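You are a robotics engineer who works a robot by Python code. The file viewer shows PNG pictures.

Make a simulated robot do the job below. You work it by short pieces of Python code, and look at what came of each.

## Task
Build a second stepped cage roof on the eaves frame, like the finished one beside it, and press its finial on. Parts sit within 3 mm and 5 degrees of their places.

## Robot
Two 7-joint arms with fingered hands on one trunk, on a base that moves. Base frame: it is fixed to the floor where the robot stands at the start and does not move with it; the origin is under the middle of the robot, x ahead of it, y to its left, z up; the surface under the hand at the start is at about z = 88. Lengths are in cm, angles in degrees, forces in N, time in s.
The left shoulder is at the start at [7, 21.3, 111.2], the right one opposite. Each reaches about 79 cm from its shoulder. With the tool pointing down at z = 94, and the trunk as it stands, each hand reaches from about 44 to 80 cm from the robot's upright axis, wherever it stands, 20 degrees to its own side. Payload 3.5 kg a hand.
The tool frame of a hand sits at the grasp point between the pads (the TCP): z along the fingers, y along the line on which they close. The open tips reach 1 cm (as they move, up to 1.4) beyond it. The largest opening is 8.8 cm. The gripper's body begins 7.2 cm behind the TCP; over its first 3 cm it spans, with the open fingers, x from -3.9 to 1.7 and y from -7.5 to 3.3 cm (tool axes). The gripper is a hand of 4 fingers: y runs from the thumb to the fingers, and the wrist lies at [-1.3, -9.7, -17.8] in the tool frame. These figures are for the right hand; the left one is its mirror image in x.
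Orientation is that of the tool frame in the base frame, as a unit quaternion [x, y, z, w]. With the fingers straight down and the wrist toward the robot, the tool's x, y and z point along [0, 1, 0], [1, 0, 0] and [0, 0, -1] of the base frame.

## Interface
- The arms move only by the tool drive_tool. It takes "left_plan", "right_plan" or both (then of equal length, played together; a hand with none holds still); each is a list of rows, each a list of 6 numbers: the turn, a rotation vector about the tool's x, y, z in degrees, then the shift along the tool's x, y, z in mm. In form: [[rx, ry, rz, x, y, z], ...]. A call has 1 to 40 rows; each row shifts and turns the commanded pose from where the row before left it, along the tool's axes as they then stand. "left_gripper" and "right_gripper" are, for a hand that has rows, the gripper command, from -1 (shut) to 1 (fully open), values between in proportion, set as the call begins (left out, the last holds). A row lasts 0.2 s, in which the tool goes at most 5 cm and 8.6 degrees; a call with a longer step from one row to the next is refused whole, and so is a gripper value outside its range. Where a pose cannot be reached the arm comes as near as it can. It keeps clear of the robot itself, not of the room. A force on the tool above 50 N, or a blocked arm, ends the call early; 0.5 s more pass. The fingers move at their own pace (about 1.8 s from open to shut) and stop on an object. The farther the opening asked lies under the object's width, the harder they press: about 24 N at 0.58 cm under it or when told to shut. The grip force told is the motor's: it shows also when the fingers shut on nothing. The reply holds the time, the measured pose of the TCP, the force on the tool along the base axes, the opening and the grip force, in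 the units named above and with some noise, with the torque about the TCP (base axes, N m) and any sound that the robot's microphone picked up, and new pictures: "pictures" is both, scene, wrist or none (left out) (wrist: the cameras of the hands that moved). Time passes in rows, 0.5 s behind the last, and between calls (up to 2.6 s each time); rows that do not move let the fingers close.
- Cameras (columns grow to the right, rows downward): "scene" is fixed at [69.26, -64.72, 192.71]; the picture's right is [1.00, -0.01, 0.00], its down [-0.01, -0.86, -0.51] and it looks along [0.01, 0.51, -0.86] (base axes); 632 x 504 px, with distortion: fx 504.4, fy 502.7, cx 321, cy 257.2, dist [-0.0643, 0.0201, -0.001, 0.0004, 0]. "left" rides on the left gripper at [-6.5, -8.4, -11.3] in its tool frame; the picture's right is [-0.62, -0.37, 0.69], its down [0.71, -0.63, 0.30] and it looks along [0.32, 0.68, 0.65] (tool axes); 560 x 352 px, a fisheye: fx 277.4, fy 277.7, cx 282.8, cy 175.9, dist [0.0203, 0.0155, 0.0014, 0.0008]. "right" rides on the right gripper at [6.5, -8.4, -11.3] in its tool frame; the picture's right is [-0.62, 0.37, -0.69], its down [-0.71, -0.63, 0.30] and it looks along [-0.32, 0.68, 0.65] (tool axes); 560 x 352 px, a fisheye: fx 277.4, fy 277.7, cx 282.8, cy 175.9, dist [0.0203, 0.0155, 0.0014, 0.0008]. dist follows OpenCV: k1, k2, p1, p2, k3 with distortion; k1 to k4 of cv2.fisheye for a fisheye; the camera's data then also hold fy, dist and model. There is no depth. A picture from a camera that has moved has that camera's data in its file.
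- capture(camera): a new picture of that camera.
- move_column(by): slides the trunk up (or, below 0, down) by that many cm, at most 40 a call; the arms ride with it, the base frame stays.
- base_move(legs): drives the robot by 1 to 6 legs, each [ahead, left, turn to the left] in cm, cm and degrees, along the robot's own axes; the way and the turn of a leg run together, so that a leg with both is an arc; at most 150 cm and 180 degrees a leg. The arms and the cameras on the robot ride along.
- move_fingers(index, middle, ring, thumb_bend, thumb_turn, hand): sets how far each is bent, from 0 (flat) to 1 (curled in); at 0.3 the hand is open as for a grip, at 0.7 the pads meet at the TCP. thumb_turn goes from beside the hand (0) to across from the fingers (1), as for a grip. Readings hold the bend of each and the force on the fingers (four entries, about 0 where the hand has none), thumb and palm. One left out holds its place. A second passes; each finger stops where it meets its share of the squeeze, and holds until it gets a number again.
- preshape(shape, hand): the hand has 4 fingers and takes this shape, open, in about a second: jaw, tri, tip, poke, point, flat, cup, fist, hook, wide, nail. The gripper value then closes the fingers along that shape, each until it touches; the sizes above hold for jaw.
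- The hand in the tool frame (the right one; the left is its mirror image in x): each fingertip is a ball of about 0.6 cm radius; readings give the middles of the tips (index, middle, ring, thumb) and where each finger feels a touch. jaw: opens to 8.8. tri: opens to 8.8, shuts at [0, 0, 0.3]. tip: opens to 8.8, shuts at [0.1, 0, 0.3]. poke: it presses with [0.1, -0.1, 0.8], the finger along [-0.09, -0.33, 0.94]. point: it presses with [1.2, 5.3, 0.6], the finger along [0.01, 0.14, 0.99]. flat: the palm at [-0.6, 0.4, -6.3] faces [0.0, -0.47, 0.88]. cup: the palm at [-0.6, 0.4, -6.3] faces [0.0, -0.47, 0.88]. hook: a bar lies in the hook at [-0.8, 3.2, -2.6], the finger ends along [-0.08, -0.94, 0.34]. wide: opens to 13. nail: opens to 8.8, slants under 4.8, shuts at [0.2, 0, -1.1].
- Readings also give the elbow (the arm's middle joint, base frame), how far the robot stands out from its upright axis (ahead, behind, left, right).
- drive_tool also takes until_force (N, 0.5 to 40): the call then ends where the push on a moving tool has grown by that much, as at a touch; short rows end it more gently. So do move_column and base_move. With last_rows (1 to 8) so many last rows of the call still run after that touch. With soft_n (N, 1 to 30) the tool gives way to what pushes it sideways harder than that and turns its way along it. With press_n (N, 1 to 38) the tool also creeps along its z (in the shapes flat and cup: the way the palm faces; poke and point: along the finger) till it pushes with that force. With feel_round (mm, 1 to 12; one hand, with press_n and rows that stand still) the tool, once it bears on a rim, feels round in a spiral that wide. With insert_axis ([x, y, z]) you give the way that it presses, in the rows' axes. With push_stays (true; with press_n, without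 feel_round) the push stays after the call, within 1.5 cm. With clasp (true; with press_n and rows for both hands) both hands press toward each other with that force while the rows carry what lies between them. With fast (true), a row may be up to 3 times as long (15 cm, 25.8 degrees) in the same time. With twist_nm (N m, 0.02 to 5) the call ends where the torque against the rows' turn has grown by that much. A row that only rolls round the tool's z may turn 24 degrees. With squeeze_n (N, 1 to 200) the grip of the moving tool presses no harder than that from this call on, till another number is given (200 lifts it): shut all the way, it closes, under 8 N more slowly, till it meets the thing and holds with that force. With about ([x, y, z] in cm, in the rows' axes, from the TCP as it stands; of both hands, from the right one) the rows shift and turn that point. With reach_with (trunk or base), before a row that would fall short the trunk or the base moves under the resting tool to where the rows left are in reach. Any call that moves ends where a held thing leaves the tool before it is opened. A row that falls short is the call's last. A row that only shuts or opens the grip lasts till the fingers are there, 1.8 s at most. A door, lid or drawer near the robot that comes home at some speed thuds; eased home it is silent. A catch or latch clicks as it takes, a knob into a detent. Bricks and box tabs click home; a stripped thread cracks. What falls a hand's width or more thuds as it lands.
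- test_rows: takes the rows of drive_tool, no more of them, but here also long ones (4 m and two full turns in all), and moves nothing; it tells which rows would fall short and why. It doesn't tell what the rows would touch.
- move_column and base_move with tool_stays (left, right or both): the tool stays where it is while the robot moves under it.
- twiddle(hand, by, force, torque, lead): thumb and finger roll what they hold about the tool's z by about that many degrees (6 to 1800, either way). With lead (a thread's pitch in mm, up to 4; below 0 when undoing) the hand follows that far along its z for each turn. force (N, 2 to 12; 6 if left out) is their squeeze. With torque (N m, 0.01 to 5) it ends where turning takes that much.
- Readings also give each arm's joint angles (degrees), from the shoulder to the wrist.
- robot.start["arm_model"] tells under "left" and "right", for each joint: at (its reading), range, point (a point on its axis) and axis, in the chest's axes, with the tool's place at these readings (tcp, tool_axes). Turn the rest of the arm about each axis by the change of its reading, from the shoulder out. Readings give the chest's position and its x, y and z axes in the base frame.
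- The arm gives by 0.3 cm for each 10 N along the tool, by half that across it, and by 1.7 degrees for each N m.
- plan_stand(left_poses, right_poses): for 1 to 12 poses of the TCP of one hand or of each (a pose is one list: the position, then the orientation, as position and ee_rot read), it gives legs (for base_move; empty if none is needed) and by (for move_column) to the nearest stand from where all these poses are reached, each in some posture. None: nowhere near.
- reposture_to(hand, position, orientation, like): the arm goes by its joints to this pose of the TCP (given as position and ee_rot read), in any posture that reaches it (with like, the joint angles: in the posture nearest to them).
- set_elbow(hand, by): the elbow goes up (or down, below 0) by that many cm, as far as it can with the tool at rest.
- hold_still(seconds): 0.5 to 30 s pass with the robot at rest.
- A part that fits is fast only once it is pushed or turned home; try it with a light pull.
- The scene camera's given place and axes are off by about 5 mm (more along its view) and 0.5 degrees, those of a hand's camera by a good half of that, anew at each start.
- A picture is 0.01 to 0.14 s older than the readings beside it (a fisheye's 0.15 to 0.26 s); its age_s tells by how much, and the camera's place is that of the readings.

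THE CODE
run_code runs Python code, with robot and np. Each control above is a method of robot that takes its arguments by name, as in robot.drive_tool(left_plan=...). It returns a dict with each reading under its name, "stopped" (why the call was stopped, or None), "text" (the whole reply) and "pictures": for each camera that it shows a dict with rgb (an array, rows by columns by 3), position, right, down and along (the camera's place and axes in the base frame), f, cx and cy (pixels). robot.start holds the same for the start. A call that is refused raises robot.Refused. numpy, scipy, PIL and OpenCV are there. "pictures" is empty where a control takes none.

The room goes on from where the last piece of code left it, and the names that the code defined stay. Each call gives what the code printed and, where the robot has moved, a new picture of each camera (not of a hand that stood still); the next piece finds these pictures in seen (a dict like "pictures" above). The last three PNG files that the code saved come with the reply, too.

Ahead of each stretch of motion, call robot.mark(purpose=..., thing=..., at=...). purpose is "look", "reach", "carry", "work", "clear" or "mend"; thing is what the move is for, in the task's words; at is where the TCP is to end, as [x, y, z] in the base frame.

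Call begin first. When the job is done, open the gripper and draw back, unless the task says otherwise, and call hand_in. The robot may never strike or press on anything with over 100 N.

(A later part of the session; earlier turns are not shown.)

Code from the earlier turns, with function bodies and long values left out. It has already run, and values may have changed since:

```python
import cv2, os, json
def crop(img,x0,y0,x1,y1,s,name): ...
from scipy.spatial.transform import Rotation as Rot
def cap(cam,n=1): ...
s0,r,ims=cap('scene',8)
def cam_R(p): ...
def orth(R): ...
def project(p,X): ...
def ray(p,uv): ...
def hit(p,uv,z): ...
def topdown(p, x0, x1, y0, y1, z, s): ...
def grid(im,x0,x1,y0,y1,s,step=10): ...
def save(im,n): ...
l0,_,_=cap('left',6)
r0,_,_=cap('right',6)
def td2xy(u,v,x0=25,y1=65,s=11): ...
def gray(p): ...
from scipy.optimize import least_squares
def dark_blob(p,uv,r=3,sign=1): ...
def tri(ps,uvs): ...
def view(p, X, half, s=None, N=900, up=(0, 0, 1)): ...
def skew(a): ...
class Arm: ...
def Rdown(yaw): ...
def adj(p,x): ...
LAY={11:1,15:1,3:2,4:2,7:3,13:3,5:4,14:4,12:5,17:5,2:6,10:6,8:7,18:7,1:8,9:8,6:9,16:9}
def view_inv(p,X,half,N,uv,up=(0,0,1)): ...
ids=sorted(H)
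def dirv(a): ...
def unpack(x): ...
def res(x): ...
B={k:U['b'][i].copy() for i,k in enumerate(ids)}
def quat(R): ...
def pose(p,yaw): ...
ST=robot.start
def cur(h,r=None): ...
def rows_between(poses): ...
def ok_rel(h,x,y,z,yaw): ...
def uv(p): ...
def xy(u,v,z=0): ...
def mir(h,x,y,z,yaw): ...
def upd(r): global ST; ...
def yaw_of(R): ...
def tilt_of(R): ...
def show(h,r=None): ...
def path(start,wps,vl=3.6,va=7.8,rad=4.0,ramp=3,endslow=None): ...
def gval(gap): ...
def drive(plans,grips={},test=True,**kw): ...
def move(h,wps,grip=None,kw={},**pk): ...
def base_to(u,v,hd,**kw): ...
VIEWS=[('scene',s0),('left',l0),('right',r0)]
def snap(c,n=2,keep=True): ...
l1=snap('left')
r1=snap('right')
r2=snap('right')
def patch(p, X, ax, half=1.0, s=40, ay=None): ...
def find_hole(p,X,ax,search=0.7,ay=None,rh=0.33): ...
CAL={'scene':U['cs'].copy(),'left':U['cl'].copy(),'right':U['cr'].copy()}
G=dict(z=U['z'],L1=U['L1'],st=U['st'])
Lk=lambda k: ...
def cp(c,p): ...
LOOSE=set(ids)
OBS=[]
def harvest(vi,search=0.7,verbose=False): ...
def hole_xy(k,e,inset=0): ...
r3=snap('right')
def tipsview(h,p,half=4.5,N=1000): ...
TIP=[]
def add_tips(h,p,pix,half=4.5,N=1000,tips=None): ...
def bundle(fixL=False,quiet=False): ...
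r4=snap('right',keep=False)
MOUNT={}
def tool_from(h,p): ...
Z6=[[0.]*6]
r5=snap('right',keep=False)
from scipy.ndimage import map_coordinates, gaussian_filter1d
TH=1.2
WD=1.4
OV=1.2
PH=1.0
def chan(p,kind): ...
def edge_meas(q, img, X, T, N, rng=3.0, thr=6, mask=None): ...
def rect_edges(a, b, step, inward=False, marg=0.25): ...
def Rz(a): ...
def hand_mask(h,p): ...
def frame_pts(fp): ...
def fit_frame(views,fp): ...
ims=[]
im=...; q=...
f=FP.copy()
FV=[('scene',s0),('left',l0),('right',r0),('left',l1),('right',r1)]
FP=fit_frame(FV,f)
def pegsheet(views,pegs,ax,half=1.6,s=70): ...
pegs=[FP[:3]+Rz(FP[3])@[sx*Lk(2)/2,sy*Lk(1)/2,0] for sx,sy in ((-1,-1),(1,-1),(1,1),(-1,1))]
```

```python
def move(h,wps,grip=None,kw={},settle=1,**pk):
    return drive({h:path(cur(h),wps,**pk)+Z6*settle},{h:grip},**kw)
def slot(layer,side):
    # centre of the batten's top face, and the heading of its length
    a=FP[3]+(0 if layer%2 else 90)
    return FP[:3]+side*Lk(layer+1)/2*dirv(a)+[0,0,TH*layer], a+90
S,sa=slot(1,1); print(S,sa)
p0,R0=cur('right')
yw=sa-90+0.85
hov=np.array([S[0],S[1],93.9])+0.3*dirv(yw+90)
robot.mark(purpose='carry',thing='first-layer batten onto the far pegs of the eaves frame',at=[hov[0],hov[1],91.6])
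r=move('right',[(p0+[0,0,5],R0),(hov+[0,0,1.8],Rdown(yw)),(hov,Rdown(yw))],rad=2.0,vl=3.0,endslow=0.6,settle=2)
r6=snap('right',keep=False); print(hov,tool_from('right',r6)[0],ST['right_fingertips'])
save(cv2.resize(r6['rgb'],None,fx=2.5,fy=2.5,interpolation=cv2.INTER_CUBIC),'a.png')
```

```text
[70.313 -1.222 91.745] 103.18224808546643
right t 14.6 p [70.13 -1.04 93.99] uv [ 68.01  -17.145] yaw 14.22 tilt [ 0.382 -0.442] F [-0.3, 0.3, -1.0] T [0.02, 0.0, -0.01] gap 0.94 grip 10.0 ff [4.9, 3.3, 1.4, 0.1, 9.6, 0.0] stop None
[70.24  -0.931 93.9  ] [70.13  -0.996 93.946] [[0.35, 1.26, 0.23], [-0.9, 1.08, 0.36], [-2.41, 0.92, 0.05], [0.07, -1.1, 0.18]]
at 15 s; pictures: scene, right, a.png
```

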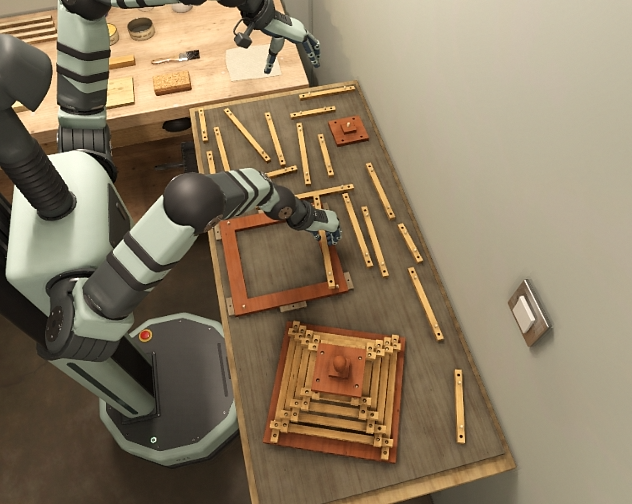

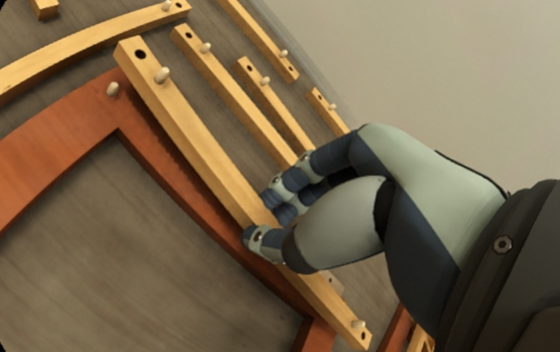

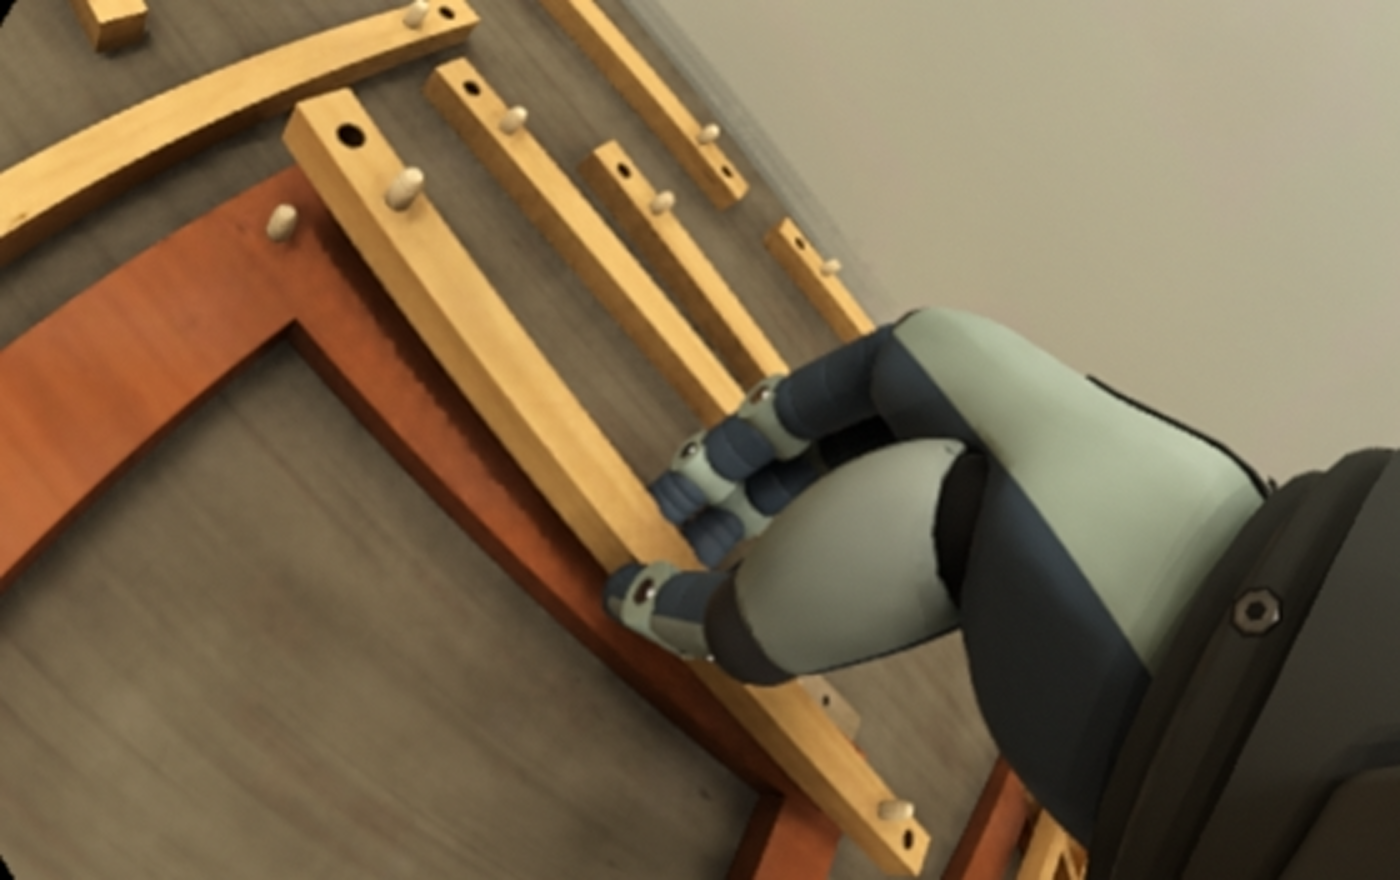

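```python
HMASK={}
m=np.zeros((352,560),np.uint8)
cv2.fillPoly(m,[np.array([(255,196),(262,182),(285,160),(312,144),(366,119),(400,126),(560,175),(560,352),(432,352),(395,305),(380,258),(335,268),(308,279),(283,268),(262,264),(238,244),(240,226),(256,221),(278,224),(270,210)],np.int32)],1)
HMASK['right']=cv2.dilate(m,np.ones((7,7),np.uint8))>0
PR=0.26
def bat_feats(L,campos_local,step=0.35,th=None):
    # local frame: origin = centre of top face, x along, z up
    th=th or TH; a=L/2+OV; b=WD/2; X=[];T=[];N=[];K=[]
    sy=np.sign(campos_local[1])
    for x in np.arange(-a+0.25,a-0.2,step):
        for s in (-1,1): X.append([x,s*b,0]);T.append([1,0,0]);N.append([0,s,0]);K.append(0 if s!=sy else 1)
        if abs(campos_local[1])>3: X.append([x,sy*b,-th]);T.append([1,0,0]);N.append([0,0,-1]);K.append(2)
    for s in (-1,1):
        for y in np.linspace(-0.45,0.45,5): X.append([s*a,y,0]);T.append([0,1,0]);N.append([s,0,0]);K.append(3)
        if campos_local[0]*s<a-1 and abs(campos_local[1])>3:
            for z in np.linspace(-0.9,-0.3,3): X.append([s*a,sy*b,z]);T.append([0,0,1]);N.append([s,0,0]);K.append(4)
    return np.array(X,float),np.array(T,float),np.array(N,float),np.array(K)
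def pose_apply(c,R,x): return c+R@x[:3],R@Rot.from_rotvec(np.radians(x[3:6])).as_matrix()
def draw_bat(im,q,c,R,L,s,col=(255,0,0),off=(0,0),pegs=True):
    a=L/2+OV;b=WD/2
    def line(P,col=col):
        u=(project(q,np.array(P)@R.T+c)-off+0.5)*s-0.5; cv2.polylines(im,[(u*16).astype(np.int32)],False,col,1,cv2.LINE_AA,4)
    t=np.linspace(-1,1,40); sy=np.sign((R.T@(q['position']-c))[1])
    for y in (-b,b): line([[a*x,y,0] for x in t])
    line([[a*x,sy*b,-TH] for x in t])
    th=np.linspace(0,2*np.pi,24)
    for e in (-1,1):
        line([[e*a,-sy*b,0],[e*a,sy*b,0],[e*a,sy*b,-TH]])
        line([[e*L/2+0.3*np.cos(w),0.3*np.sin(w),0] for w in th])
        if pegs: draw_peg(im,q,c+R@[e*(L/2-G['st']),0,0],R,s,col,off)
def draw_peg(im,q,X,R,s,col=(255,0,0),off=(0,0)):
    th=np.linspace(0,2*np.pi,24)
    P=np.array([[r*np.cos(w),r*np.sin(w),z] for r,z in PEG for w in th])@R.T+X
    u=(project(q,P)-off+0.5)*s-0.5; hl=cv2.convexHull((u*16).astype(np.int32)); cv2.polylines(im,[hl],True,col,1,cv2.LINE_AA,4)
PEG=[(0.26,0),(0.26,0.7),(0.13,1.0)]
def big(p,s=2.5): return cv2.resize(p['rgb'],None,fx=s,fy=s,interpolation=cv2.INTER_CUBIC)
def zoom(p,u,half=30,s=8):
    x0,y0=int(u[0])-half,int(u[1])-half
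    pad=cv2.copyMakeBorder(p['rgb'],200,200,200,200,cv2.BORDER_CONSTANT)
    x0=int(np.clip(x0,-190,p['rgb'].shape[1]+100)); y0=int(np.clip(y0,-190,p['rgb'].shape[0]+100))
    return cv2.resize(pad[y0+200:y0+200+2*half,x0+200:x0+200+2*half],None,fx=s,fy=s,interpolation=cv2.INTER_CUBIC),(x0,y0)
save(np.hstack([zoom(r6,(138,68),42,9)[0],zoom(r6,(350,322),42,9)[0]]),'a.png')
s6=snap('scene',4,keep=False)
save(zoom(s6,(322,243),60,9)[0],'b.png')
```

```text
at 15 s; pictures: a.png, b.png
```

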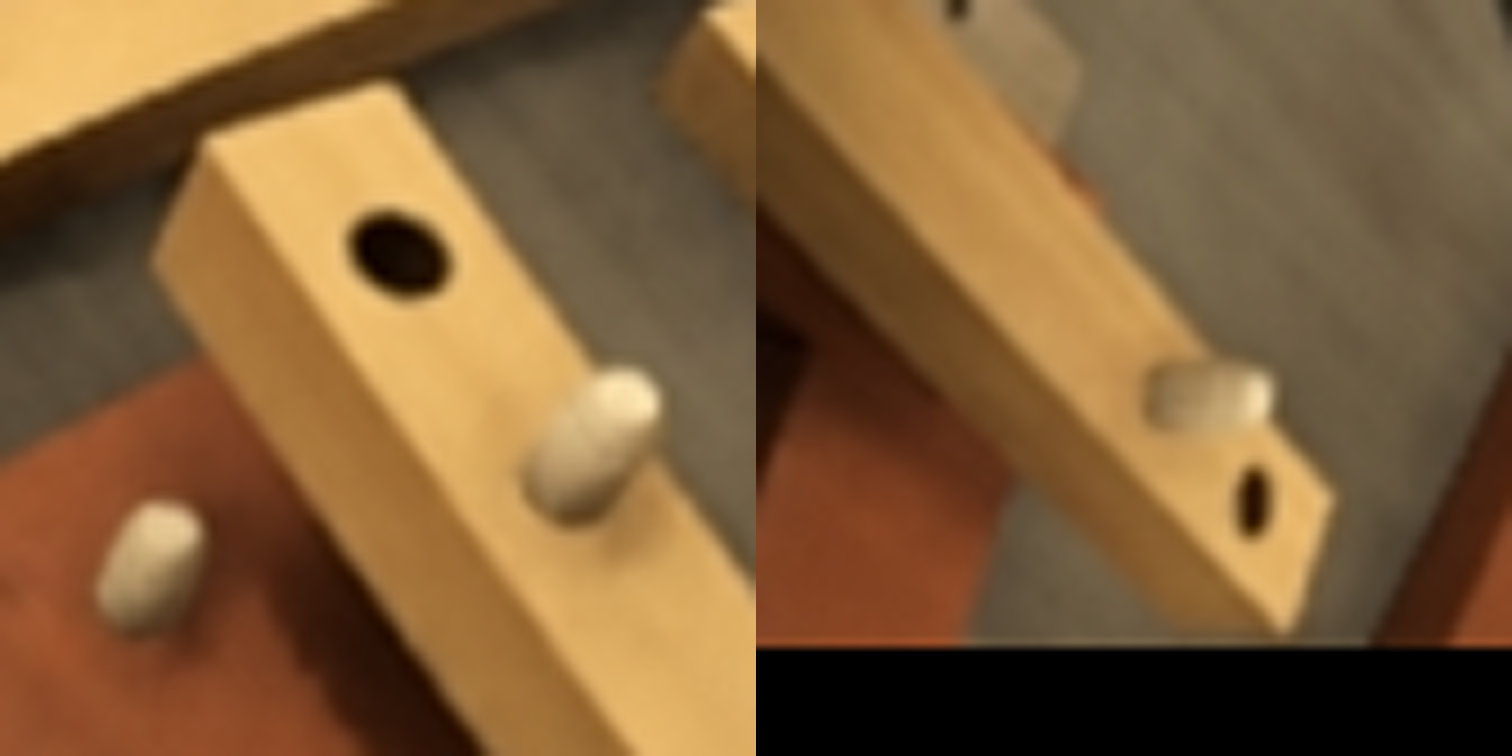

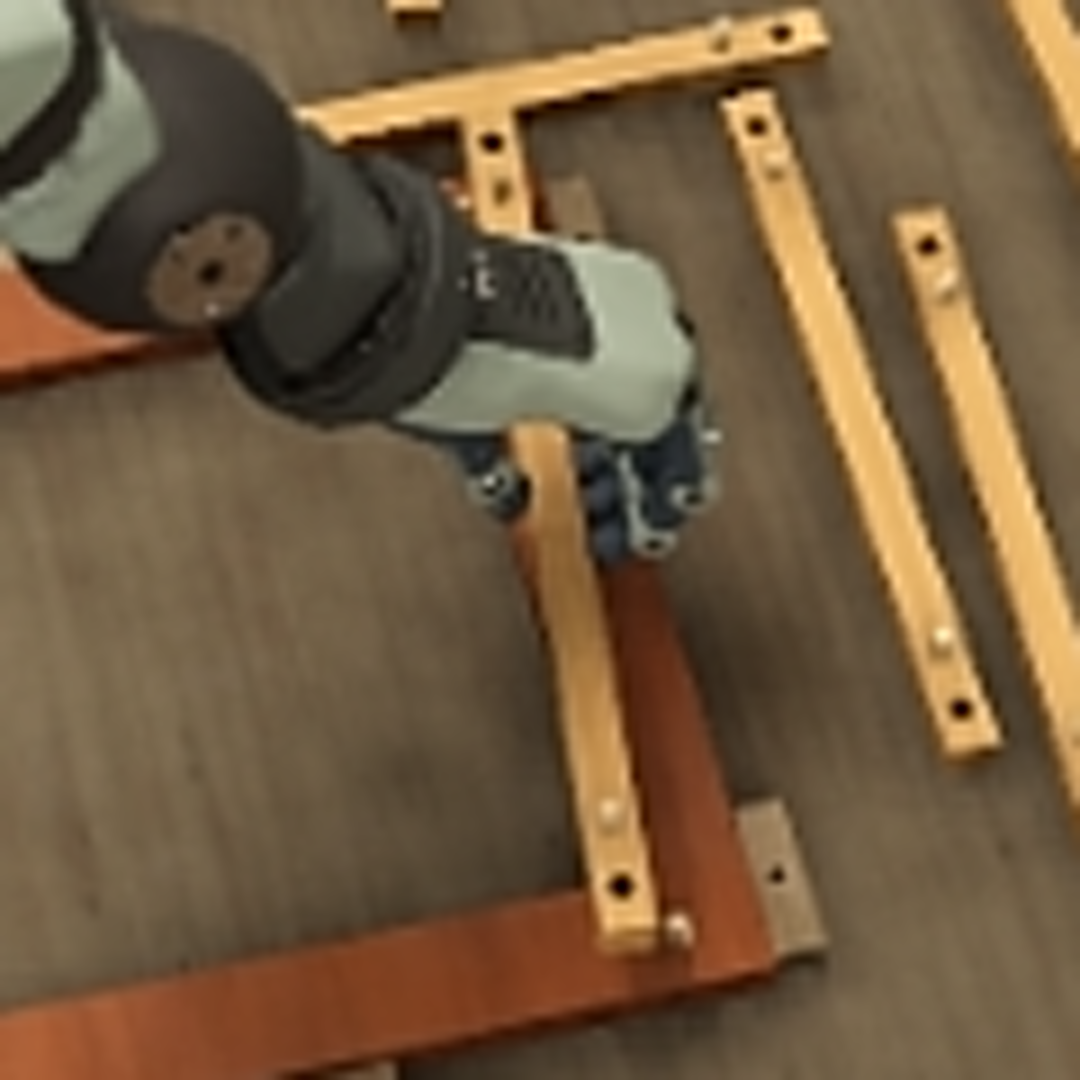

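```python
def edge_mag(p,u,n,rng=1.5,thr=7,mask=None):
    img=p['f32']; s=np.arange(-rng-1,rng+1.01,0.25); t=np.stack([n[:,1],-n[:,0]],1); d2=0
    for ch,w in ((img[...,0]-img[...,2],1.0),(img[...,1],0.5)):
        pr=0
        for a in (-0.5,0.5):
            pts=u[:,None,:]+s[None,:,None]*n[:,None,:]+a*t[:,None,:]
            pr=pr+map_coordinates(ch,[pts[...,1],pts[...,0]],order=1,mode='nearest')/2
        d2=d2+(w*gaussian_filter1d(pr,2.0,axis=1,order=1)*4)**2
    d=np.sqrt(d2); dd=d[:,4:-4]; i=np.argmax(dd,1); r=np.arange(len(u)); i4=i+4
    a,b,c=d[r,i4-1],d[r,i4],d[r,i4+1]; off=s[i4]+0.25*np.clip(0.5*(a-c)/(a-2*b+c-1e-9),-1,1)
    Hh,Ww=img.shape[:2]
    ok=(b>thr)&(i>0)&(i<dd.shape[1]-1)&(u[:,0]>4)&(u[:,0]<Ww-5)&(u[:,1]>4)&(u[:,1]<Hh-5)
    if mask is not None: ok&=~mask[np.clip(u[:,1].round().astype(int),0,Hh-1),np.clip(u[:,0].round().astype(int),0,Ww-1)]
    return ok,u+off[:,None]*n
def peg_sil(q,X,R,nd=14):
    # silhouette points of a peg, as local offsets, and their picture normals
    th=np.linspace(0,2*np.pi,48,endpoint=False)
    Lc=np.array([[r*np.cos(w),r*np.sin(w),z] for r,z in PEG for w in th])
    u=project(q,Lc@R.T+X); hl=cv2.convexHull(u.astype(np.float32),returnPoints=False)[:,0]
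    U_=u[np.r_[hl,hl[0]]]; L_=Lc[np.r_[hl,hl[0]]]; s=np.r_[0,np.cumsum(np.linalg.norm(np.diff(U_,axis=0),axis=1))]
    ss=(np.arange(nd)+0.5)/nd*s[-1]; it=lambda A,z:np.stack([np.interp(z%s[-1],s,A[:,j]) for j in range(A.shape[1])],1)
    t=it(U_,ss+0.3)-it(U_,ss-0.3); t/=np.linalg.norm(t,axis=1)[:,None]; n=np.stack([t[:,1],-t[:,0]],1)
    pu=it(U_,ss); n*=np.sign(((pu-u.mean(0))*n).sum(1))[:,None]
    return it(L_,ss),pu,n
def bat_meas(q,mask,c,R,L,rng,pegs=True,holes=True,occ=None,step=0.35):
    # returns local points, measured pixels, pixel normals, weights, kinds
    X,T,N,K=bat_feats(L,R.T@(q['position']-c),step)
    ok,u,n,b=edge_meas(q,chan(q,'lum'),X@R.T+c,T@R.T,N@R.T,rng,5,mask)
    w=np.where((K==2)|(K==4),0.5,1.0)
    pg=[c+R@[e*(L/2-G['st']),0,0] for e in (-1,1)]
    if q['model']=='fisheye':
        for P in pg:
            _,pu,_=peg_sil(q,P,R); ok&=np.linalg.norm(project(q,X@R.T+c)[:,None]-pu[None],axis=2).min(1)>3.5
    if occ is not None: ok&=~occ(X@R.T+c)
    out=[(X[ok],u[ok],n[ok],w[ok],K[ok])]
    for e in (-1,1):
        hl=np.array([e*L/2,0,0]); uu=project(q,c+R@hl)[0]
        vis=lambda uu:(3<uu[0]<q['rgb'].shape[1]-4 and 3<uu[1]<q['rgb'].shape[0]-4 and (mask is None or not mask[int(uu[1]),int(uu[0])]))
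        if holes and vis(uu):
            f=find_hole(q,c+R@hl,R[:,0],0.12*rng+0.1,R[:,1])
            if f: out.append((np.array([hl,hl]),np.array([f[0],f[0]]),np.eye(2),np.array([3.,3.]),np.array([5,5])))
        if pegs and rng<=2 and q['model']=='fisheye':
            o=np.array([e*(L/2-G['st']),0,0]); Lc,pu,pn=peg_sil(q,c+R@o,R); ok2,u2=edge_mag(q,pu,pn,1.5,7,mask)
            if occ is not None: ok2&=~occ((Lc+o)@R.T+c)
            out.append(((Lc+o)[ok2],u2[ok2],pn[ok2],np.full(ok2.sum(),0.6),np.full(ok2.sum(),6)))
    return [np.concatenate(a) for a in zip(*out)]
def fit_bat(qs,c,R,L,rngs=(6,4,2,1.5,1.5),prior=(.5,.5,.3,8,3,5),verbose=True,**kw):
    x=np.zeros(6)
    for rng in rngs:
        cc,RR=pose_apply(c,R,x); M=[(q,bat_meas(q,mk,cc,RR,L,rng if q['model']=='fisheye' else max(1.5,rng/2),**kw)) for q,mk in qs]
        def res(x):
            cc,RR=pose_apply(c,R,x)
            return np.concatenate([((project(q,m[0]@RR.T+cc)-m[1])*m[2]).sum(1)*m[3]/0.25 for q,m in M]+[x/np.array(prior)])
        so=least_squares(res,x,loss='cauchy',f_scale=max(1,rng/1.5)); x=so.x
    cc,RR=pose_apply(c,R,x)
    if verbose:
        for q,m in M:
            r=((project(q,m[0]@RR.T+cc)-m[1])*m[2]).sum(1)
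            print('  ',' '.join('k%d:n%d %.2f/%.2f'%(k,(m[4]==k).sum(),-np.median(r[m[4]==k]),np.median(np.abs(r[m[4]==k]))) for k in np.unique(m[4])))
        print('   sd',np.sqrt(np.diag(np.linalg.inv(so.jac.T@so.jac))))
    return cc,RR
def ypr(R): return Rot.from_matrix(R).as_euler('ZYX',degrees=True)
q6=cp('right',r6); qs6=cp('scene',s6)
# start from the two holes
zt=93.946+0.15
a=hit(q6,[139.8,53.9],zt)[0]; b_=hit(q6,[363,335.5],zt)[0]; print(a,b_,np.linalg.norm(a-b_))
c0=(a+b_)/2; R0=Rz(np.degrees(np.arctan2(*(a-b_)[[1,0]])))
c1,R1=fit_bat([(q6,HMASK['right'])],c0,R0,Lk(1)); print(c1,ypr(R1))
ha=dark_blob(s6,(262+491/9-.5,183+143/9-.5)); hb=dark_blob(s6,(262+621/9-.5,183+885/9-.5))
for e,hs in ((1,ha),(-1,hb)):
    f=find_hole(q6,c1+e*Lk(1)/2*R1[:,0],R1[:,0],0.4,R1[:,1]); print(tri([q6,qs6],[f[0],hs]),c1+e*Lk(1)/2*R1[:,0])
out=[]
for u in ((138,68),(350,322)):
    im,off=zoom(r6,u,42,9); draw_bat(im,q6,c1,R1,Lk(1),9,off=off)
    for P in pegs: draw_peg(im,q6,P,np.eye(3),9,(0,255,255),off)
    out.append(im)
save(np.hstack(out),'a.png')
```

```text
[68.381 10.243 94.096] [ 71.546 -12.875  94.096] 23.334124160683093
   k0:n43 -0.10/0.11 k1:n56 -0.03/0.05 k2:n54 -0.26/0.26 k3:n9 0.07/0.07 k4:n3 -0.00/0.08 k5:n4 0.00/0.02 k6:n26 0.13/0.40
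   sd [0.018 0.009 0.011 0.218 0.104 0.081]
[69.994 -1.158 94.044] [97.204  0.748 -0.195]
(array([68.472, 10.271, 93.922]), [array([-0.01,  1.38]), array([ 0.04, -0.29])]) [68.536 10.375 93.892]
(array([ 71.532, -12.888,  94.067]), [array([-0.14,  0.37]), array([ 0.12, -0.07])]) [ 71.452 -12.69   94.195]
at 15 s; pictures: a.png
```

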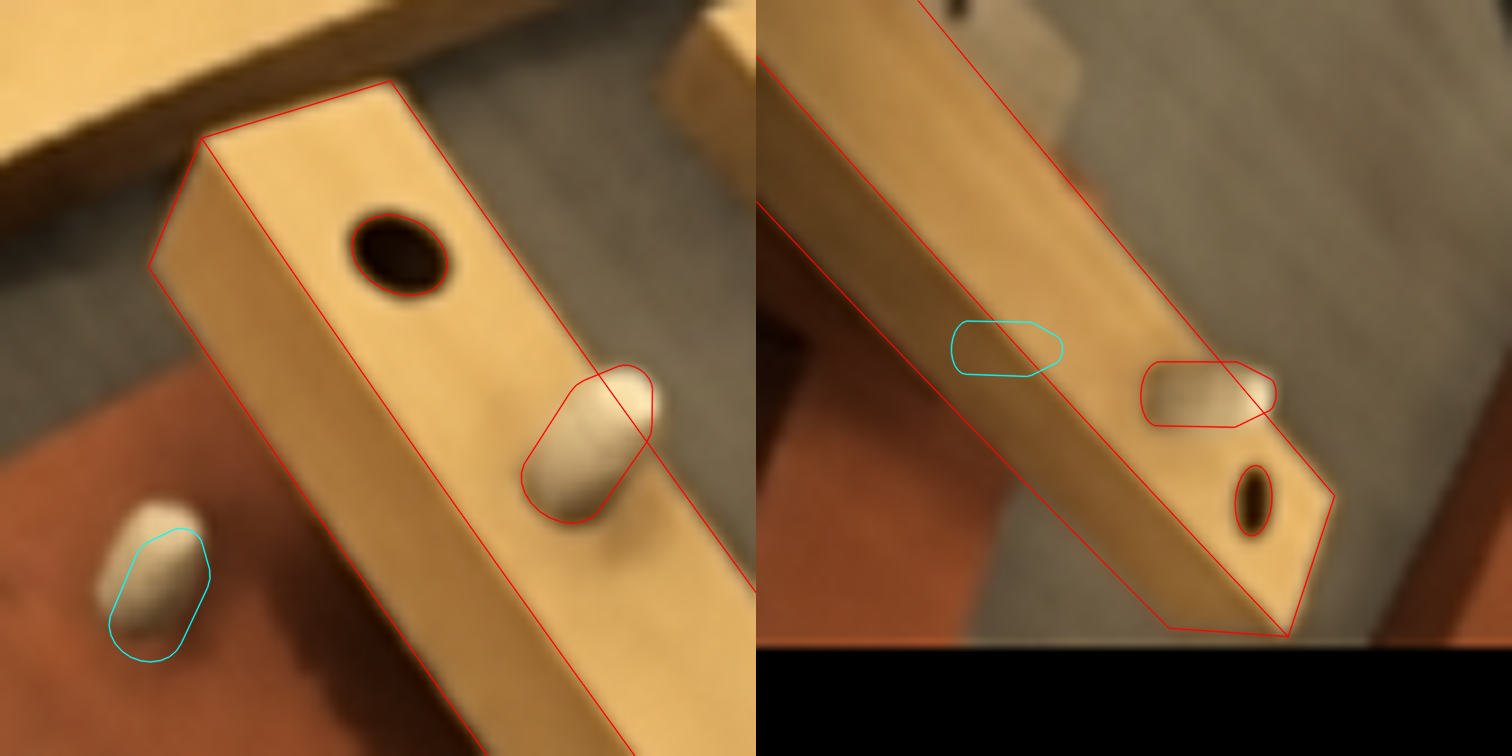

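```python
STALE={5:0.3,6:0.3,7:1.0}
OBS[:]=[o for o in OBS if not(o[0]==7 and o[1] in (14,15))]
LOOSE-={14,15}
VIEWS.append(('right',r5)); print(harvest(len(VIEWS)-1,0.6,True))
VIEWS.append(('right',r6)); print(harvest(len(VIEWS)-1,0.6,True))
import inspect
def bundle(fixL=False,quiet=False,sp=0.06,sr=0.08):
    vs=sorted({o[0] for o in OBS}); nv=len(vs); cs=['scene','left','right']
    O={vi:[o for o in OBS if o[0]==vi] for vi in vs}
    pre={vi:(np.array([o[1] for o in O[vi]]),np.array([o[2] for o in O[vi]]),np.array([LAY[o[1]] for o in O[vi]]),np.array([o[3] for o in O[vi]])) for vi in vs}
    B0=np.array([B0ALL[k] for k in ids])
    def res(x):
        R=[]; b=x[21:21+54].reshape(18,3); pv=x[75:].reshape(nv,6)
        for j,vi in enumerate(vs):
            c,p=VIEWS[vi]; q=adj(p,x[cs.index(c)*6:][:6]+np.r_[0,0,0,pv[j,3:]]); q['position']=q['position']+pv[j,:3]
            kk,ee,ll,uvs=pre[vi]; bb=b[kk-1]
            L=(x[19]-x[20]*(ll-1))*(ee-0.5)
            X=np.stack([bb[:,0]+L*np.cos(np.radians(bb[:,2])),bb[:,1]+L*np.sin(np.radians(bb[:,2])),np.full(len(kk),x[18])],1)
            R.append(((project(q,X)-uvs)/0.12).ravel())
            R.append(pv[j]/(1e-3 if c=='scene' else np.array([sp,sp,STALE.get(vi,sp),sr,sr,sr])))
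        for c,p,X,u in TIP: R.append((project(adj(p,x[cs.index(c)*6:][:6]),X)[0]-u)/1.6)
        R+=[x[:6]/[.5,.5,.8,.5,.5,.5],x[6:18]/.3,(b-B0).ravel()/5]
        if fixL: R.append([(x[19]-23.4)/1e-3,(x[20]-1.8)/1e-4])
        return np.concatenate(R)
    x0=np.r_[np.concatenate([CAL[c] for c in cs]),G['z'],G['L1'],G['st'],B0.ravel(),np.zeros(6*nv)]
    so=least_squares(res,x0,loss='soft_l1',f_scale=2,x_scale='jac'); x=so.x
    sd=np.sqrt(np.diag(np.linalg.inv(so.jac.T@so.jac)))
    for i,c in enumerate(cs): CAL[c]=x[6*i:6*i+6]; print(c,CAL[c],sd[6*i:6*i+6])
    G.update(z=float(x[18]),L1=float(x[19]),st=float(x[20])); print(G,sd[18:21])
    for i,k in enumerate(ids):
        B0ALL[k]=x[21+3*i:24+3*i]
        if k in LOOSE: B[k]=B0ALL[k].copy()
    print('rms',np.sqrt(np.mean(so.fun**2)),'max',np.abs(so.fun).max(),'cost',so.cost)
    if not quiet: print(x[75:].reshape(nv,6))
B0ALL={k:B[k].copy() for k in ids}
# tips were placed with the noisy position reading: use the nominal mount instead
NOM={'right':np.array([6.5,-8.4,-11.3]),'left':np.array([-6.5,-8.4,-11.3])}
for h in NOM: MOUNT[h]=(NOM[h],MOUNT[h][1])
for nm,p,h in (('l1',l1,'left'),('r1',r1,'right'),('r2',r2,'right'),('r3',r3,'right'),('r4',r4,'right'),('r5',r5,'right'),('r6',r6,'right')):
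    t,R=tool_from(h,p); print(nm,t-p['tool'][0],R.T@(t-p['tool'][0]))
tt=tool_from('right',r3)[0]-r3['tool'][0]
TIP[:]=[(c,p,X+tt,u) for c,p,X,u in TIP]
bundle(); bundle(True)
```

```text
12 1 [-0.113 -0.101] 0.304 211
16 0 [-0.174 -0.089] 0.296 225
2
11 1 [0.012 0.204] 0.271 251
12 1 [-0.228  0.73 ] 0.266 222
13 0 [-0.22   0.008] 0.279 233
16 0 [-0.191  0.117] 0.297 229
4
l1 [ 0.191 -0.023  0.025] [-0.065  0.181 -0.025]
r1 [-0.168  0.181  0.113] [ 0.213 -0.124 -0.112]
r2 [-0.006  0.155 -0.127] [0.152 0.029 0.127]
r3 [-0.072  0.046  0.159] [ 0.062 -0.059 -0.159]
r4 [-0.105  0.176 -0.134] [ 0.195 -0.061  0.134]
r5 [-0.104  0.172 -0.125] [ 0.191 -0.061  0.126]
r6 [-0.053  0.206 -0.028] [ 0.213 -0.001  0.027]
scene [-0.139  0.25  -0.593 -0.07  -0.131  0.08 ] [0.214 0.178 0.184 0.058 0.08  0.095]
left [ 0.025  0.119  0.019  0.149  0.259 -0.033] [0.141 0.113 0.157 0.103 0.108 0.091]
right [ 0.203  0.21   0.051 -0.409  0.155  0.051] [0.056 0.069 0.182 0.105 0.064 0.078]
{'z': 90.5297078129296, 'L1': 23.29031455395198, 'st': 1.7921384359886565} [0.159 0.039 0.003]
rms 1.2937112847690604 max 16.360069897453283 cost 93.64116360326345
[[-0.    -0.     0.    -0.    -0.     0.   ]
 [ 0.023 -0.    -0.019  0.002 -0.003 -0.001]
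 [ 0.007 -0.001  0.011  0.013  0.018  0.015]
 [-0.026 -0.002  0.016  0.009  0.02  -0.002]
 [-0.009 -0.005 -0.004  0.032 -0.011 -0.055]
 [-0.022  0.113 -0.107  0.048  0.025 -0.064]
 [-0.031  0.122  0.015  0.043 -0.017  0.021]
 [ 0.053 -0.07   0.374 -0.034  0.02   0.031]
 [ 0.001 -0.038  0.043 -0.019  0.012  0.028]
 [ 0.009 -0.067 -0.047 -0.114 -0.042  0.021]]
scene [-0.076  0.387 -0.992 -0.061 -0.134  0.072] [0.214 0.174 0.13  0.059 0.08  0.095]
left [-0.004  0.169 -0.008  0.147  0.246 -0.037] [0.141 0.113 0.159 0.103 0.108 0.091]
right [ 0.202  0.225  0.144 -0.415  0.145  0.037] [0.056 0.068 0.182 0.105 0.065 0.077]
{'z': 90.34519855899511, 'L1': 23.39987251292495, 'st': 1.8000071390161931} [0.147 0.001 0.   ]
rms 1.3002141118126433 max 16.249662273976405 cost 97.94832359714937
[[-0.    -0.     0.    -0.    -0.     0.   ]
 [ 0.001  0.008 -0.022 -0.014  0.008  0.004]
 [ 0.003 -0.013  0.005 -0.012  0.025  0.007]
 [-0.005 -0.005  0.02   0.024  0.008 -0.007]
 [-0.038 -0.081  0.079  0.02   0.015 -0.052]
 [-0.003  0.137 -0.129  0.065  0.03  -0.049]
 [-0.007  0.15  -0.037  0.054 -0.014  0.032]
 [ 0.072 -0.046  0.321 -0.025  0.019  0.034]
 [ 0.017 -0.017 -0.001 -0.017 -0.002  0.024]
 [-0.032 -0.043 -0.075 -0.113 -0.072  0.004]]
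at 15 s; pictures: none, as the robot has not moved
```

```python
OBS[:]=[o for o in OBS if not(o[0]==9 and o[1]==12)]
bundle(True,True)
G['L1']=23.4; G['st']=1.8
PEG=[(0.29,0),(0.29,0.65),(0.19,0.98)]; PH=0.98
FP=fit_frame(FV,FP)
def ray_box(o,X,c,R,half):
    # does the segment from camera o to points X pass through the box (centre c, axes R)?
    a=(o-c)@R; d=(X-o)@R; d=np.where(np.abs(d)<1e-9,1e-9,d)
    t1=(-half-a)/d; t2=(half-a)/d; lo=np.minimum(t1,t2).max(1); hi=np.maximum(t1,t2).min(1)
    D=np.linalg.norm(d,axis=1)
    return (lo<hi)&(lo<1-0.25/D)&(hi>0)
def bat_box(c,R,L,g=0.0): return (c-R[:,2]*TH/2,R,np.array([L/2+OV+g,WD/2+g,TH/2+g]))
def peg_box(X,R,g=0.1): return (X+R[:,2]*0.55,R,np.array([0.29+g,0.29+g,0.45+g]))
def held_boxes(c,R,L,g=0.2): return [bat_box(c,R,L,g)]+[peg_box(c+R@[e*(L/2-G['st']),0,0],R) for e in (-1,1)]
def occf(q,boxes):
    def f(X):
        o=np.zeros(len(X),bool)
        for b in boxes: o|=ray_box(q['position'],X,*b)
        return o
    return f
def frame_pegs_local(): return [np.array([sx*Lk(2)/2,sy*Lk(1)/2,0]) for sx,sy in ((-1,-1),(1,-1),(1,1),(-1,1))]
def frame_meas(q,mask,c,R,rng,occ,pegs=(0,1,2,3)):
    X,T,N=frame_pts(FP)
    ok,u,n,b=edge_meas(q,chan(q,'red'),X@R.T+c,T@R.T,N@R.T,rng,5,mask); ok&=~occ(X@R.T+c)
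    out=[(X[ok],u[ok],n[ok],np.full(ok.sum(),0.7),np.full(ok.sum(),7))]
    if rng<=2:
        for i in pegs:
            o=frame_pegs_local()[i]; d=c+R@o-q['position']
            if d@q['along']<0.3*np.linalg.norm(d): continue
            Lc,pu,pn=peg_sil(q,c+R@o,R); ok2,u2=edge_mag(q,pu,pn,1.5,7,mask); ok2&=~occ((Lc+o)@R.T+c)
            out.append(((Lc+o)[ok2],u2[ok2],pn[ok2],np.full(ok2.sum(),1.0),np.full(ok2.sum(),6)))
    return [np.concatenate(a) for a in zip(*out)]
def fit_generic(q,measf,c,R,prior,rngs=(5,3,2,1.5,1.5),verbose=True):
    x=np.zeros(6)
    for rng in rngs:
        m=measf(*pose_apply(c,R,x),rng)
        def res(x):
            cc,RR=pose_apply(c,R,x)
            return np.r_[((project(q,m[0]@RR.T+cc)-m[1])*m[2]).sum(1)*m[3]/0.25]
        # priors stay quadratic
        def full(x):
            r=res(x); f=max(1,rng/1.5); return np.r_[np.sign(r)*f*np.sqrt(np.log1p((r/f)**2)),x/np.array(prior)]
        so=least_squares(full,x); x=so.x
    cc,RR=pose_apply(c,R,x)
    if verbose:
        r=((project(q,m[0]@RR.T+cc)-m[1])*m[2]).sum(1)
        print('  ',' '.join('k%d:n%d %.2f/%.2f'%(k,(m[4]==k).sum(),-np.median(r[m[4]==k]),np.median(np.abs(r[m[4]==k]))) for k in np.unique(m[4])))
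        print('   x',x,'sd',np.sqrt(np.diag(np.linalg.inv(so.jac.T@so.jac))))
    return cc,RR
q6=cp('right',r6); qs6=cp('scene',s6); mk=HMASK['right']
c1,R1=fit_generic(q6,lambda c,R,g:bat_meas(q6,mk,c,R,Lk(1),g),c1,R1,(.5,.5,.3,8,3,5)); print(c1,ypr(R1))
oc=occf(q6,held_boxes(c1,R1,Lk(1)))
cf,Rf=fit_generic(q6,lambda c,R,g:frame_meas(q6,mk,c,R,g,oc),FP[:3],Rz(FP[3]),(.3,.3,.2,.1,.1,.3)); print(cf,ypr(Rf))
for e,hs in ((1,ha),(-1,hb)):
    f=find_hole(q6,c1+e*Lk(1)/2*R1[:,0],R1[:,0],0.4,R1[:,1]); print(tri([q6,qs6],[f[0],hs]),c1+e*Lk(1)/2*R1[:,0])
out=[]
for u in ((138,68),(350,322)):
    im,off=zoom(r6,u,42,9); draw_bat(im,q6,c1,R1,Lk(1),9,off=off)
    for P in frame_pegs_local(): draw_peg(im,q6,cf+Rf@P,Rf,9,(0,255,255),off)
    out.append(im)
save(np.hstack(out),'a.png')
t,R=tool_from('right',r6); print('in hand',R.T@(c1-t))
```

```text
scene [-0.05   0.378 -0.985 -0.063 -0.142  0.076] [0.214 0.174 0.13  0.059 0.08  0.094]
left [-0.021  0.163  0.007  0.146  0.26  -0.033] [0.141 0.113 0.159 0.103 0.108 0.091]
right [ 0.193  0.239  0.146 -0.371  0.175  0.031] [0.055 0.068 0.182 0.104 0.064 0.077]
{'z': 90.34560847161367, 'L1': 23.39986749278374, 'st': 1.800007800514848} [0.147 0.001 0.   ]
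rms 0.47255872939563165 max 2.6247069171305455 cost 37.05985350945089
[59.901 -3.638 90.361 13.286 13.069 13.068  9.704  9.685] 745 0.13551556042053153
   k0:n42 -0.08/0.08 k1:n56 -0.02/0.04 k2:n54 -0.18/0.18 k3:n9 0.06/0.06 k4:n3 -0.01/0.06 k5:n4 -0.02/0.05 k6:n26 -0.16/0.23
   x [-0.124 -0.136 -0.103  0.01  -0.219  0.182] sd [0.014 0.007 0.009 0.184 0.085 0.066]
[70.145 -1.266 93.943] [97.387  0.53  -0.183]
   k6:n11 -0.15/0.15 k7:n46 0.06/0.10
   x [ 0.036  0.034  0.12   0.01   0.004 -0.071] sd [0.011 0.011 0.02  0.065 0.096 0.049]
[59.929 -3.596 90.481] [13.215  0.004  0.01 ]
(array([68.52 , 10.195, 93.955]), [array([-0.01,  1.11]), array([ 0.03, -0.23])]) [68.641 10.337 93.835]
(array([ 71.639, -12.959,  93.989]), [array([-0.25,  0.66]), array([ 0.21, -0.12])]) [ 71.649 -12.868  94.051]
in hand [-0.435 -0.04   0.021]
at 15 s; pictures: a.png
```

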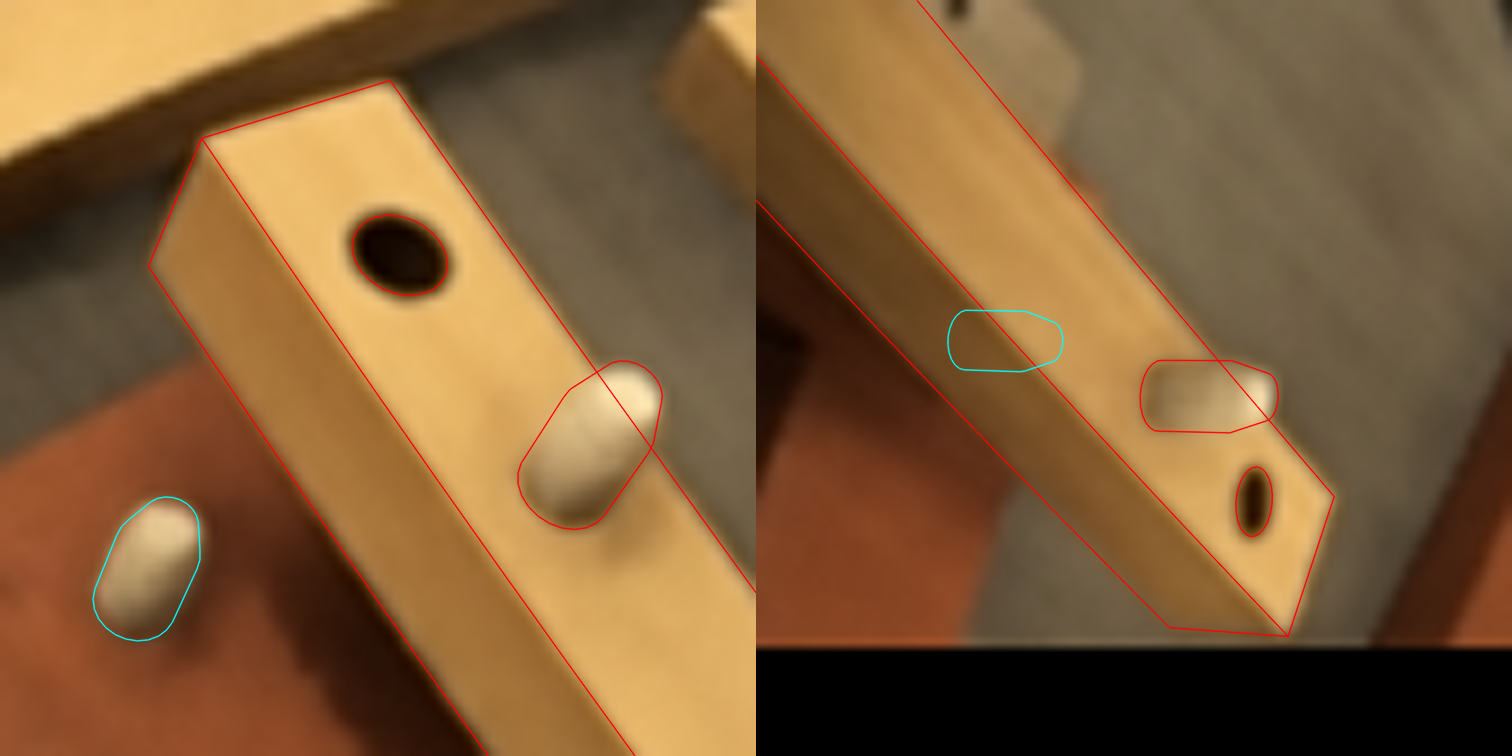

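```python
PEG=[(0.28,0),(0.28,0.65),(0.18,0.97)]
def goal_for(h,p,cb,Rb,cd,Rd):
    # tool pose (in the readings' terms) that takes the held part from (cb,Rb) to (cd,Rd)
    t,R=tool_from(h,p); D=Rd@Rb.T; t2=cd+D@(t-cb)
    pc,Rc=cur(h); return pc+(t2-t), D@Rc
cd=cf+Rf@[Lk(2)/2,0,TH+PH+0.5]; Rd=Rf@Rz(90)
gp,gR=goal_for('right',r6,c1,R1,cd,Rd); print(gp,yaw_of(gR),tilt_of(gR))
r=move('right',[(gp,gR)],vl=0.8,va=3,ramp=2,settle=2)
r7=snap('right',keep=False); q7=cp('right',r7)
c2,R2=fit_generic(q7,lambda c,R,g:bat_meas(q7,mk,c,R,Lk(1),g),cd,Rd,(.5,.5,.3,8,3,5)); print(c2,ypr(R2))
oc=occf(q7,held_boxes(c2,R2,Lk(1)))
cf,Rf=fit_generic(q7,lambda c,R,g:frame_meas(q7,mk,c,R,g,oc),FP[:3],Rz(FP[3]),(.3,.3,.2,.1,.1,.3)); print(cf,ypr(Rf))
t,R=tool_from('right',r7); print('in hand',R.T@(c2-t),ypr(R2)[0]-90-yaw_of(R))
for e in (1,-1): print('hole-peg',Rf.T@(c2+R2@[e*Lk(1)/2,0,-TH]-cf)-[Lk(2)/2,e*Lk(1)/2,PH])
out=[]
for u in ((128,72),(355,315)):
    im,off=zoom(r7,u,42,9); draw_bat(im,q7,c2,R2,Lk(1),9,off=off)
    for P in frame_pegs_local(): draw_peg(im,q7,cf+Rf@P,Rf,9,(0,255,255),off)
    out.append(im)
save(np.hstack(out),'a.png')
```

```text
[70.385 -0.911 93.211] 20.05032924387925 [0.503 0.116]
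right t 15.7 p [70.45 -0.86 93.19] uv [ 68.363 -17.044] yaw 19.70 tilt [0.451 0.243] F [-0.2, -0.2, -0.4] T [-0.01, 0.0, 0.01] gap 0.97 grip 10.7 ff [4.5, 4.1, 1.0, 0.0, 9.6, 0.0] stop None
   k0:n39 -0.07/0.09 k1:n56 -0.02/0.05 k2:n56 -0.16/0.16 k3:n9 0.07/0.08 k4:n3 -0.01/0.08 k5:n4 -0.01/0.05 k6:n26 0.04/0.18
   x [ 0.103 -0.008 -0.077 -0.221 -0.002 -0.137] sd [0.014 0.007 0.009 0.183 0.082 0.064]
[70.427 -1.025 93.083] [103.078  -0.013  -0.217]
   k6:n8 -0.22/0.22 k7:n51 0.01/0.06
   x [-0.09   0.054  0.053  0.029 -0.025 -0.027] sd [0.008 0.012 0.02  0.061 0.094 0.046]
[59.801 -3.606 90.413] [13.259 -0.025  0.029]
in hand [-0.436 -0.043  0.018] -6.710151854442092
hole-peg [0.176 0.076 0.482]
hole-peg [0.103 0.076 0.488]
at 16 s; pictures: scene, right, a.png
```

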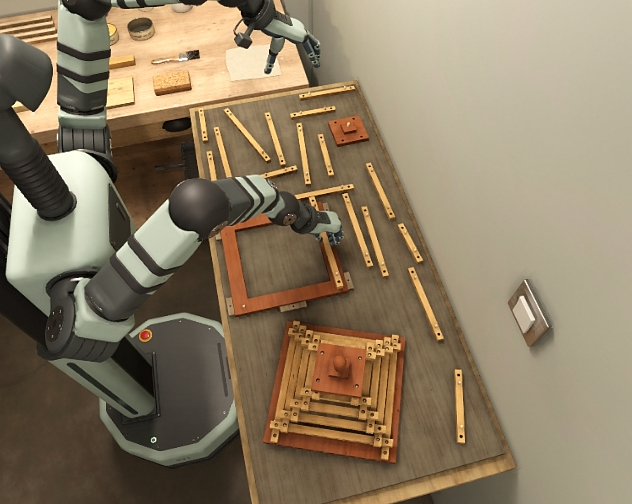

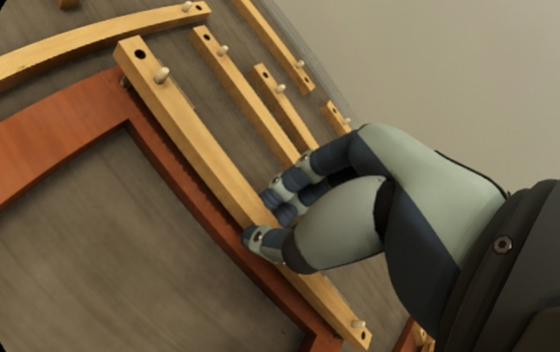

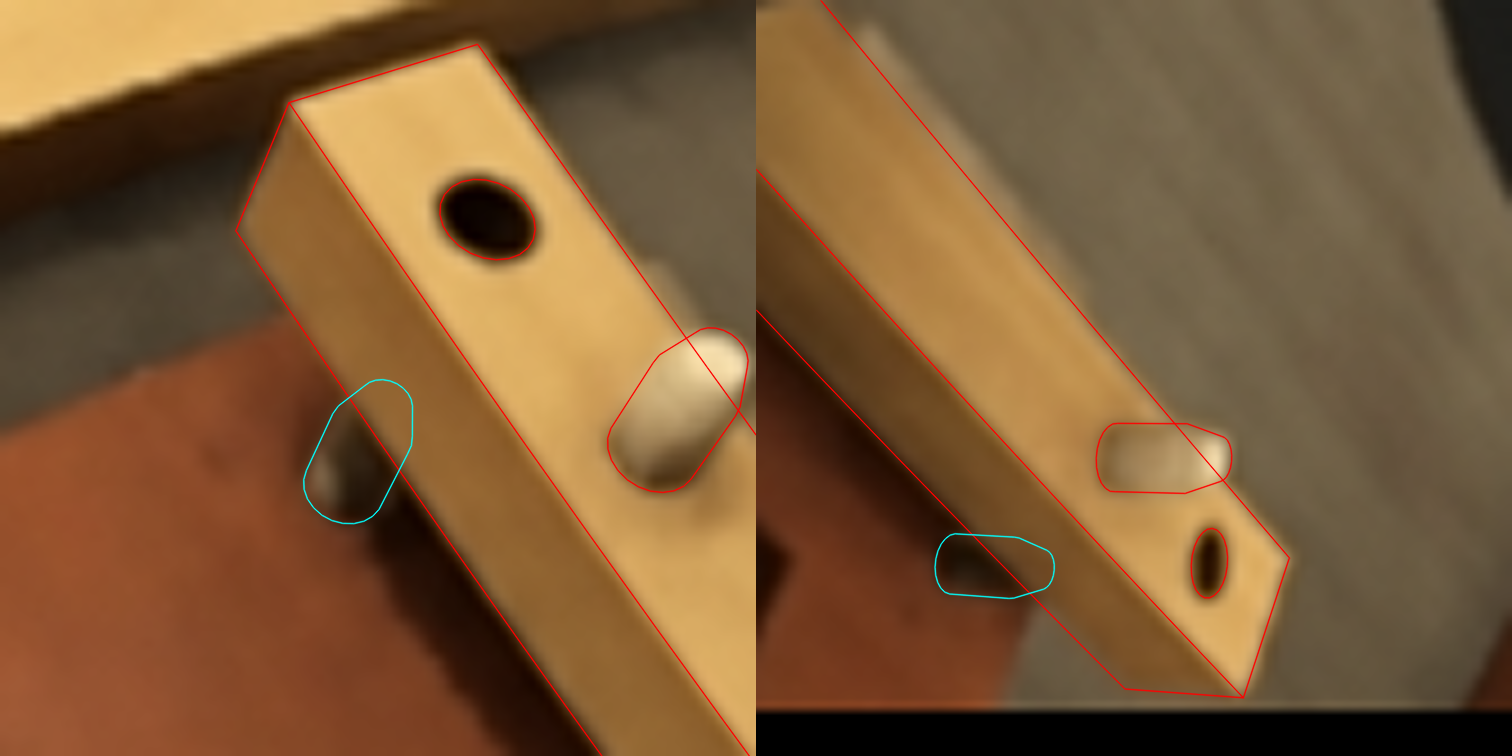

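```python
cd=cf+Rf@[Lk(2)/2,0,TH+PH+0.15]; Rd=Rf@Rz(90)
gp,gR=goal_for('right',r7,c2,R2,cd,Rd)
robot.mark(purpose='carry',thing='first-layer batten onto the far pegs of the eaves frame',at=list(map(float,gp-[0,0,1.1])))
rows=rows_between([cur('right'),(gp,gR),(gp-[0,0,0.2],gR),(gp-[0,0,0.4],gR),(gp-[0,0,0.55],gR)])
r=drive({'right':rows+Z6*2},until_force=4)
def meas1():
    global r8,q8,c3,R3,cf,Rf
    r8=snap('right',keep=False); q8=cp('right',r8)
    c3,R3=fit_generic(q8,lambda c,R,g:bat_meas(q8,mk,c,R,Lk(1),g),tool_from('right',r8)[0]+tool_from('right',r8)[1]@[-0.436,-0.043,0.018],Rd,(.5,.5,.3,8,3,5)); print(c3,ypr(R3))
    oc=occf(q8,held_boxes(c3,R3,Lk(1)))
    cf,Rf=fit_generic(q8,lambda c,R,g:frame_meas(q8,mk,c,R,g,oc,()),FP[:3],Rz(FP[3]),(.3,.3,.2,.1,.1,.3)); print(cf,ypr(Rf))
    t,R=tool_from('right',r8); print('in hand',R.T@(c3-t),ypr(R3)[0]-90-yaw_of(R))
    for e in (1,-1): print('hole-peg',Rf.T@(c3+R3@[e*Lk(1)/2,0,-TH]-cf)-[Lk(2)/2,e*Lk(1)/2,PH])
    out=[]
    for u in ((128,72),(355,315)):
        im,off=zoom(r8,u,42,9); draw_bat(im,q8,c3,R3,Lk(1),9,off=off)
        out.append(im)
    save(np.hstack(out),'a.png')
meas1()
```

```text
right t 17.3 p [70.37 -0.96 92.32] uv [ 68.262 -17.123] yaw 19.70 tilt [0.451 0.243] F [0.5, -0.4, 1.1] T [-0.01, 0.01, -0.03] gap 1.06 grip 9.7 ff [4.9, 4.1, 0.8, 0.0, 10.0, 0.0] stop stopped in row 5 (right hand): the force on the tool changed by as much as was asked; the commanded pose now lies on the row's line, as far along as the tool got
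   k0:n42 -0.05/0.06 k1:n57 -0.03/0.04 k2:n56 -0.18/0.19 k3:n10 0.15/0.15 k4:n3 -0.11/0.11 k5:n4 -0.01/0.07 k6:n26 0.08/0.19
   x [-0.072  0.056  0.062 -0.779  0.274  1.902] sd [0.014 0.007 0.009 0.183 0.083 0.062]
[70.298 -1.32  92.591] [105.159   0.259  -0.801]
   k7:n44 -0.00/0.08
   x [-0.05  -0.056  0.156 -0.007  0.003  0.08 ] sd [0.012 0.013 0.022 0.067 0.096 0.058]
[59.866 -3.704 90.517] [13.366  0.003 -0.007]
in hand [-0.501 -0.108 -0.044] -4.663541403630145
hole-peg [-0.449 -0.103 -0.157]
hole-peg [ 0.283 -0.092 -0.054]
at 17 s; pictures: scene, right, a.png
```

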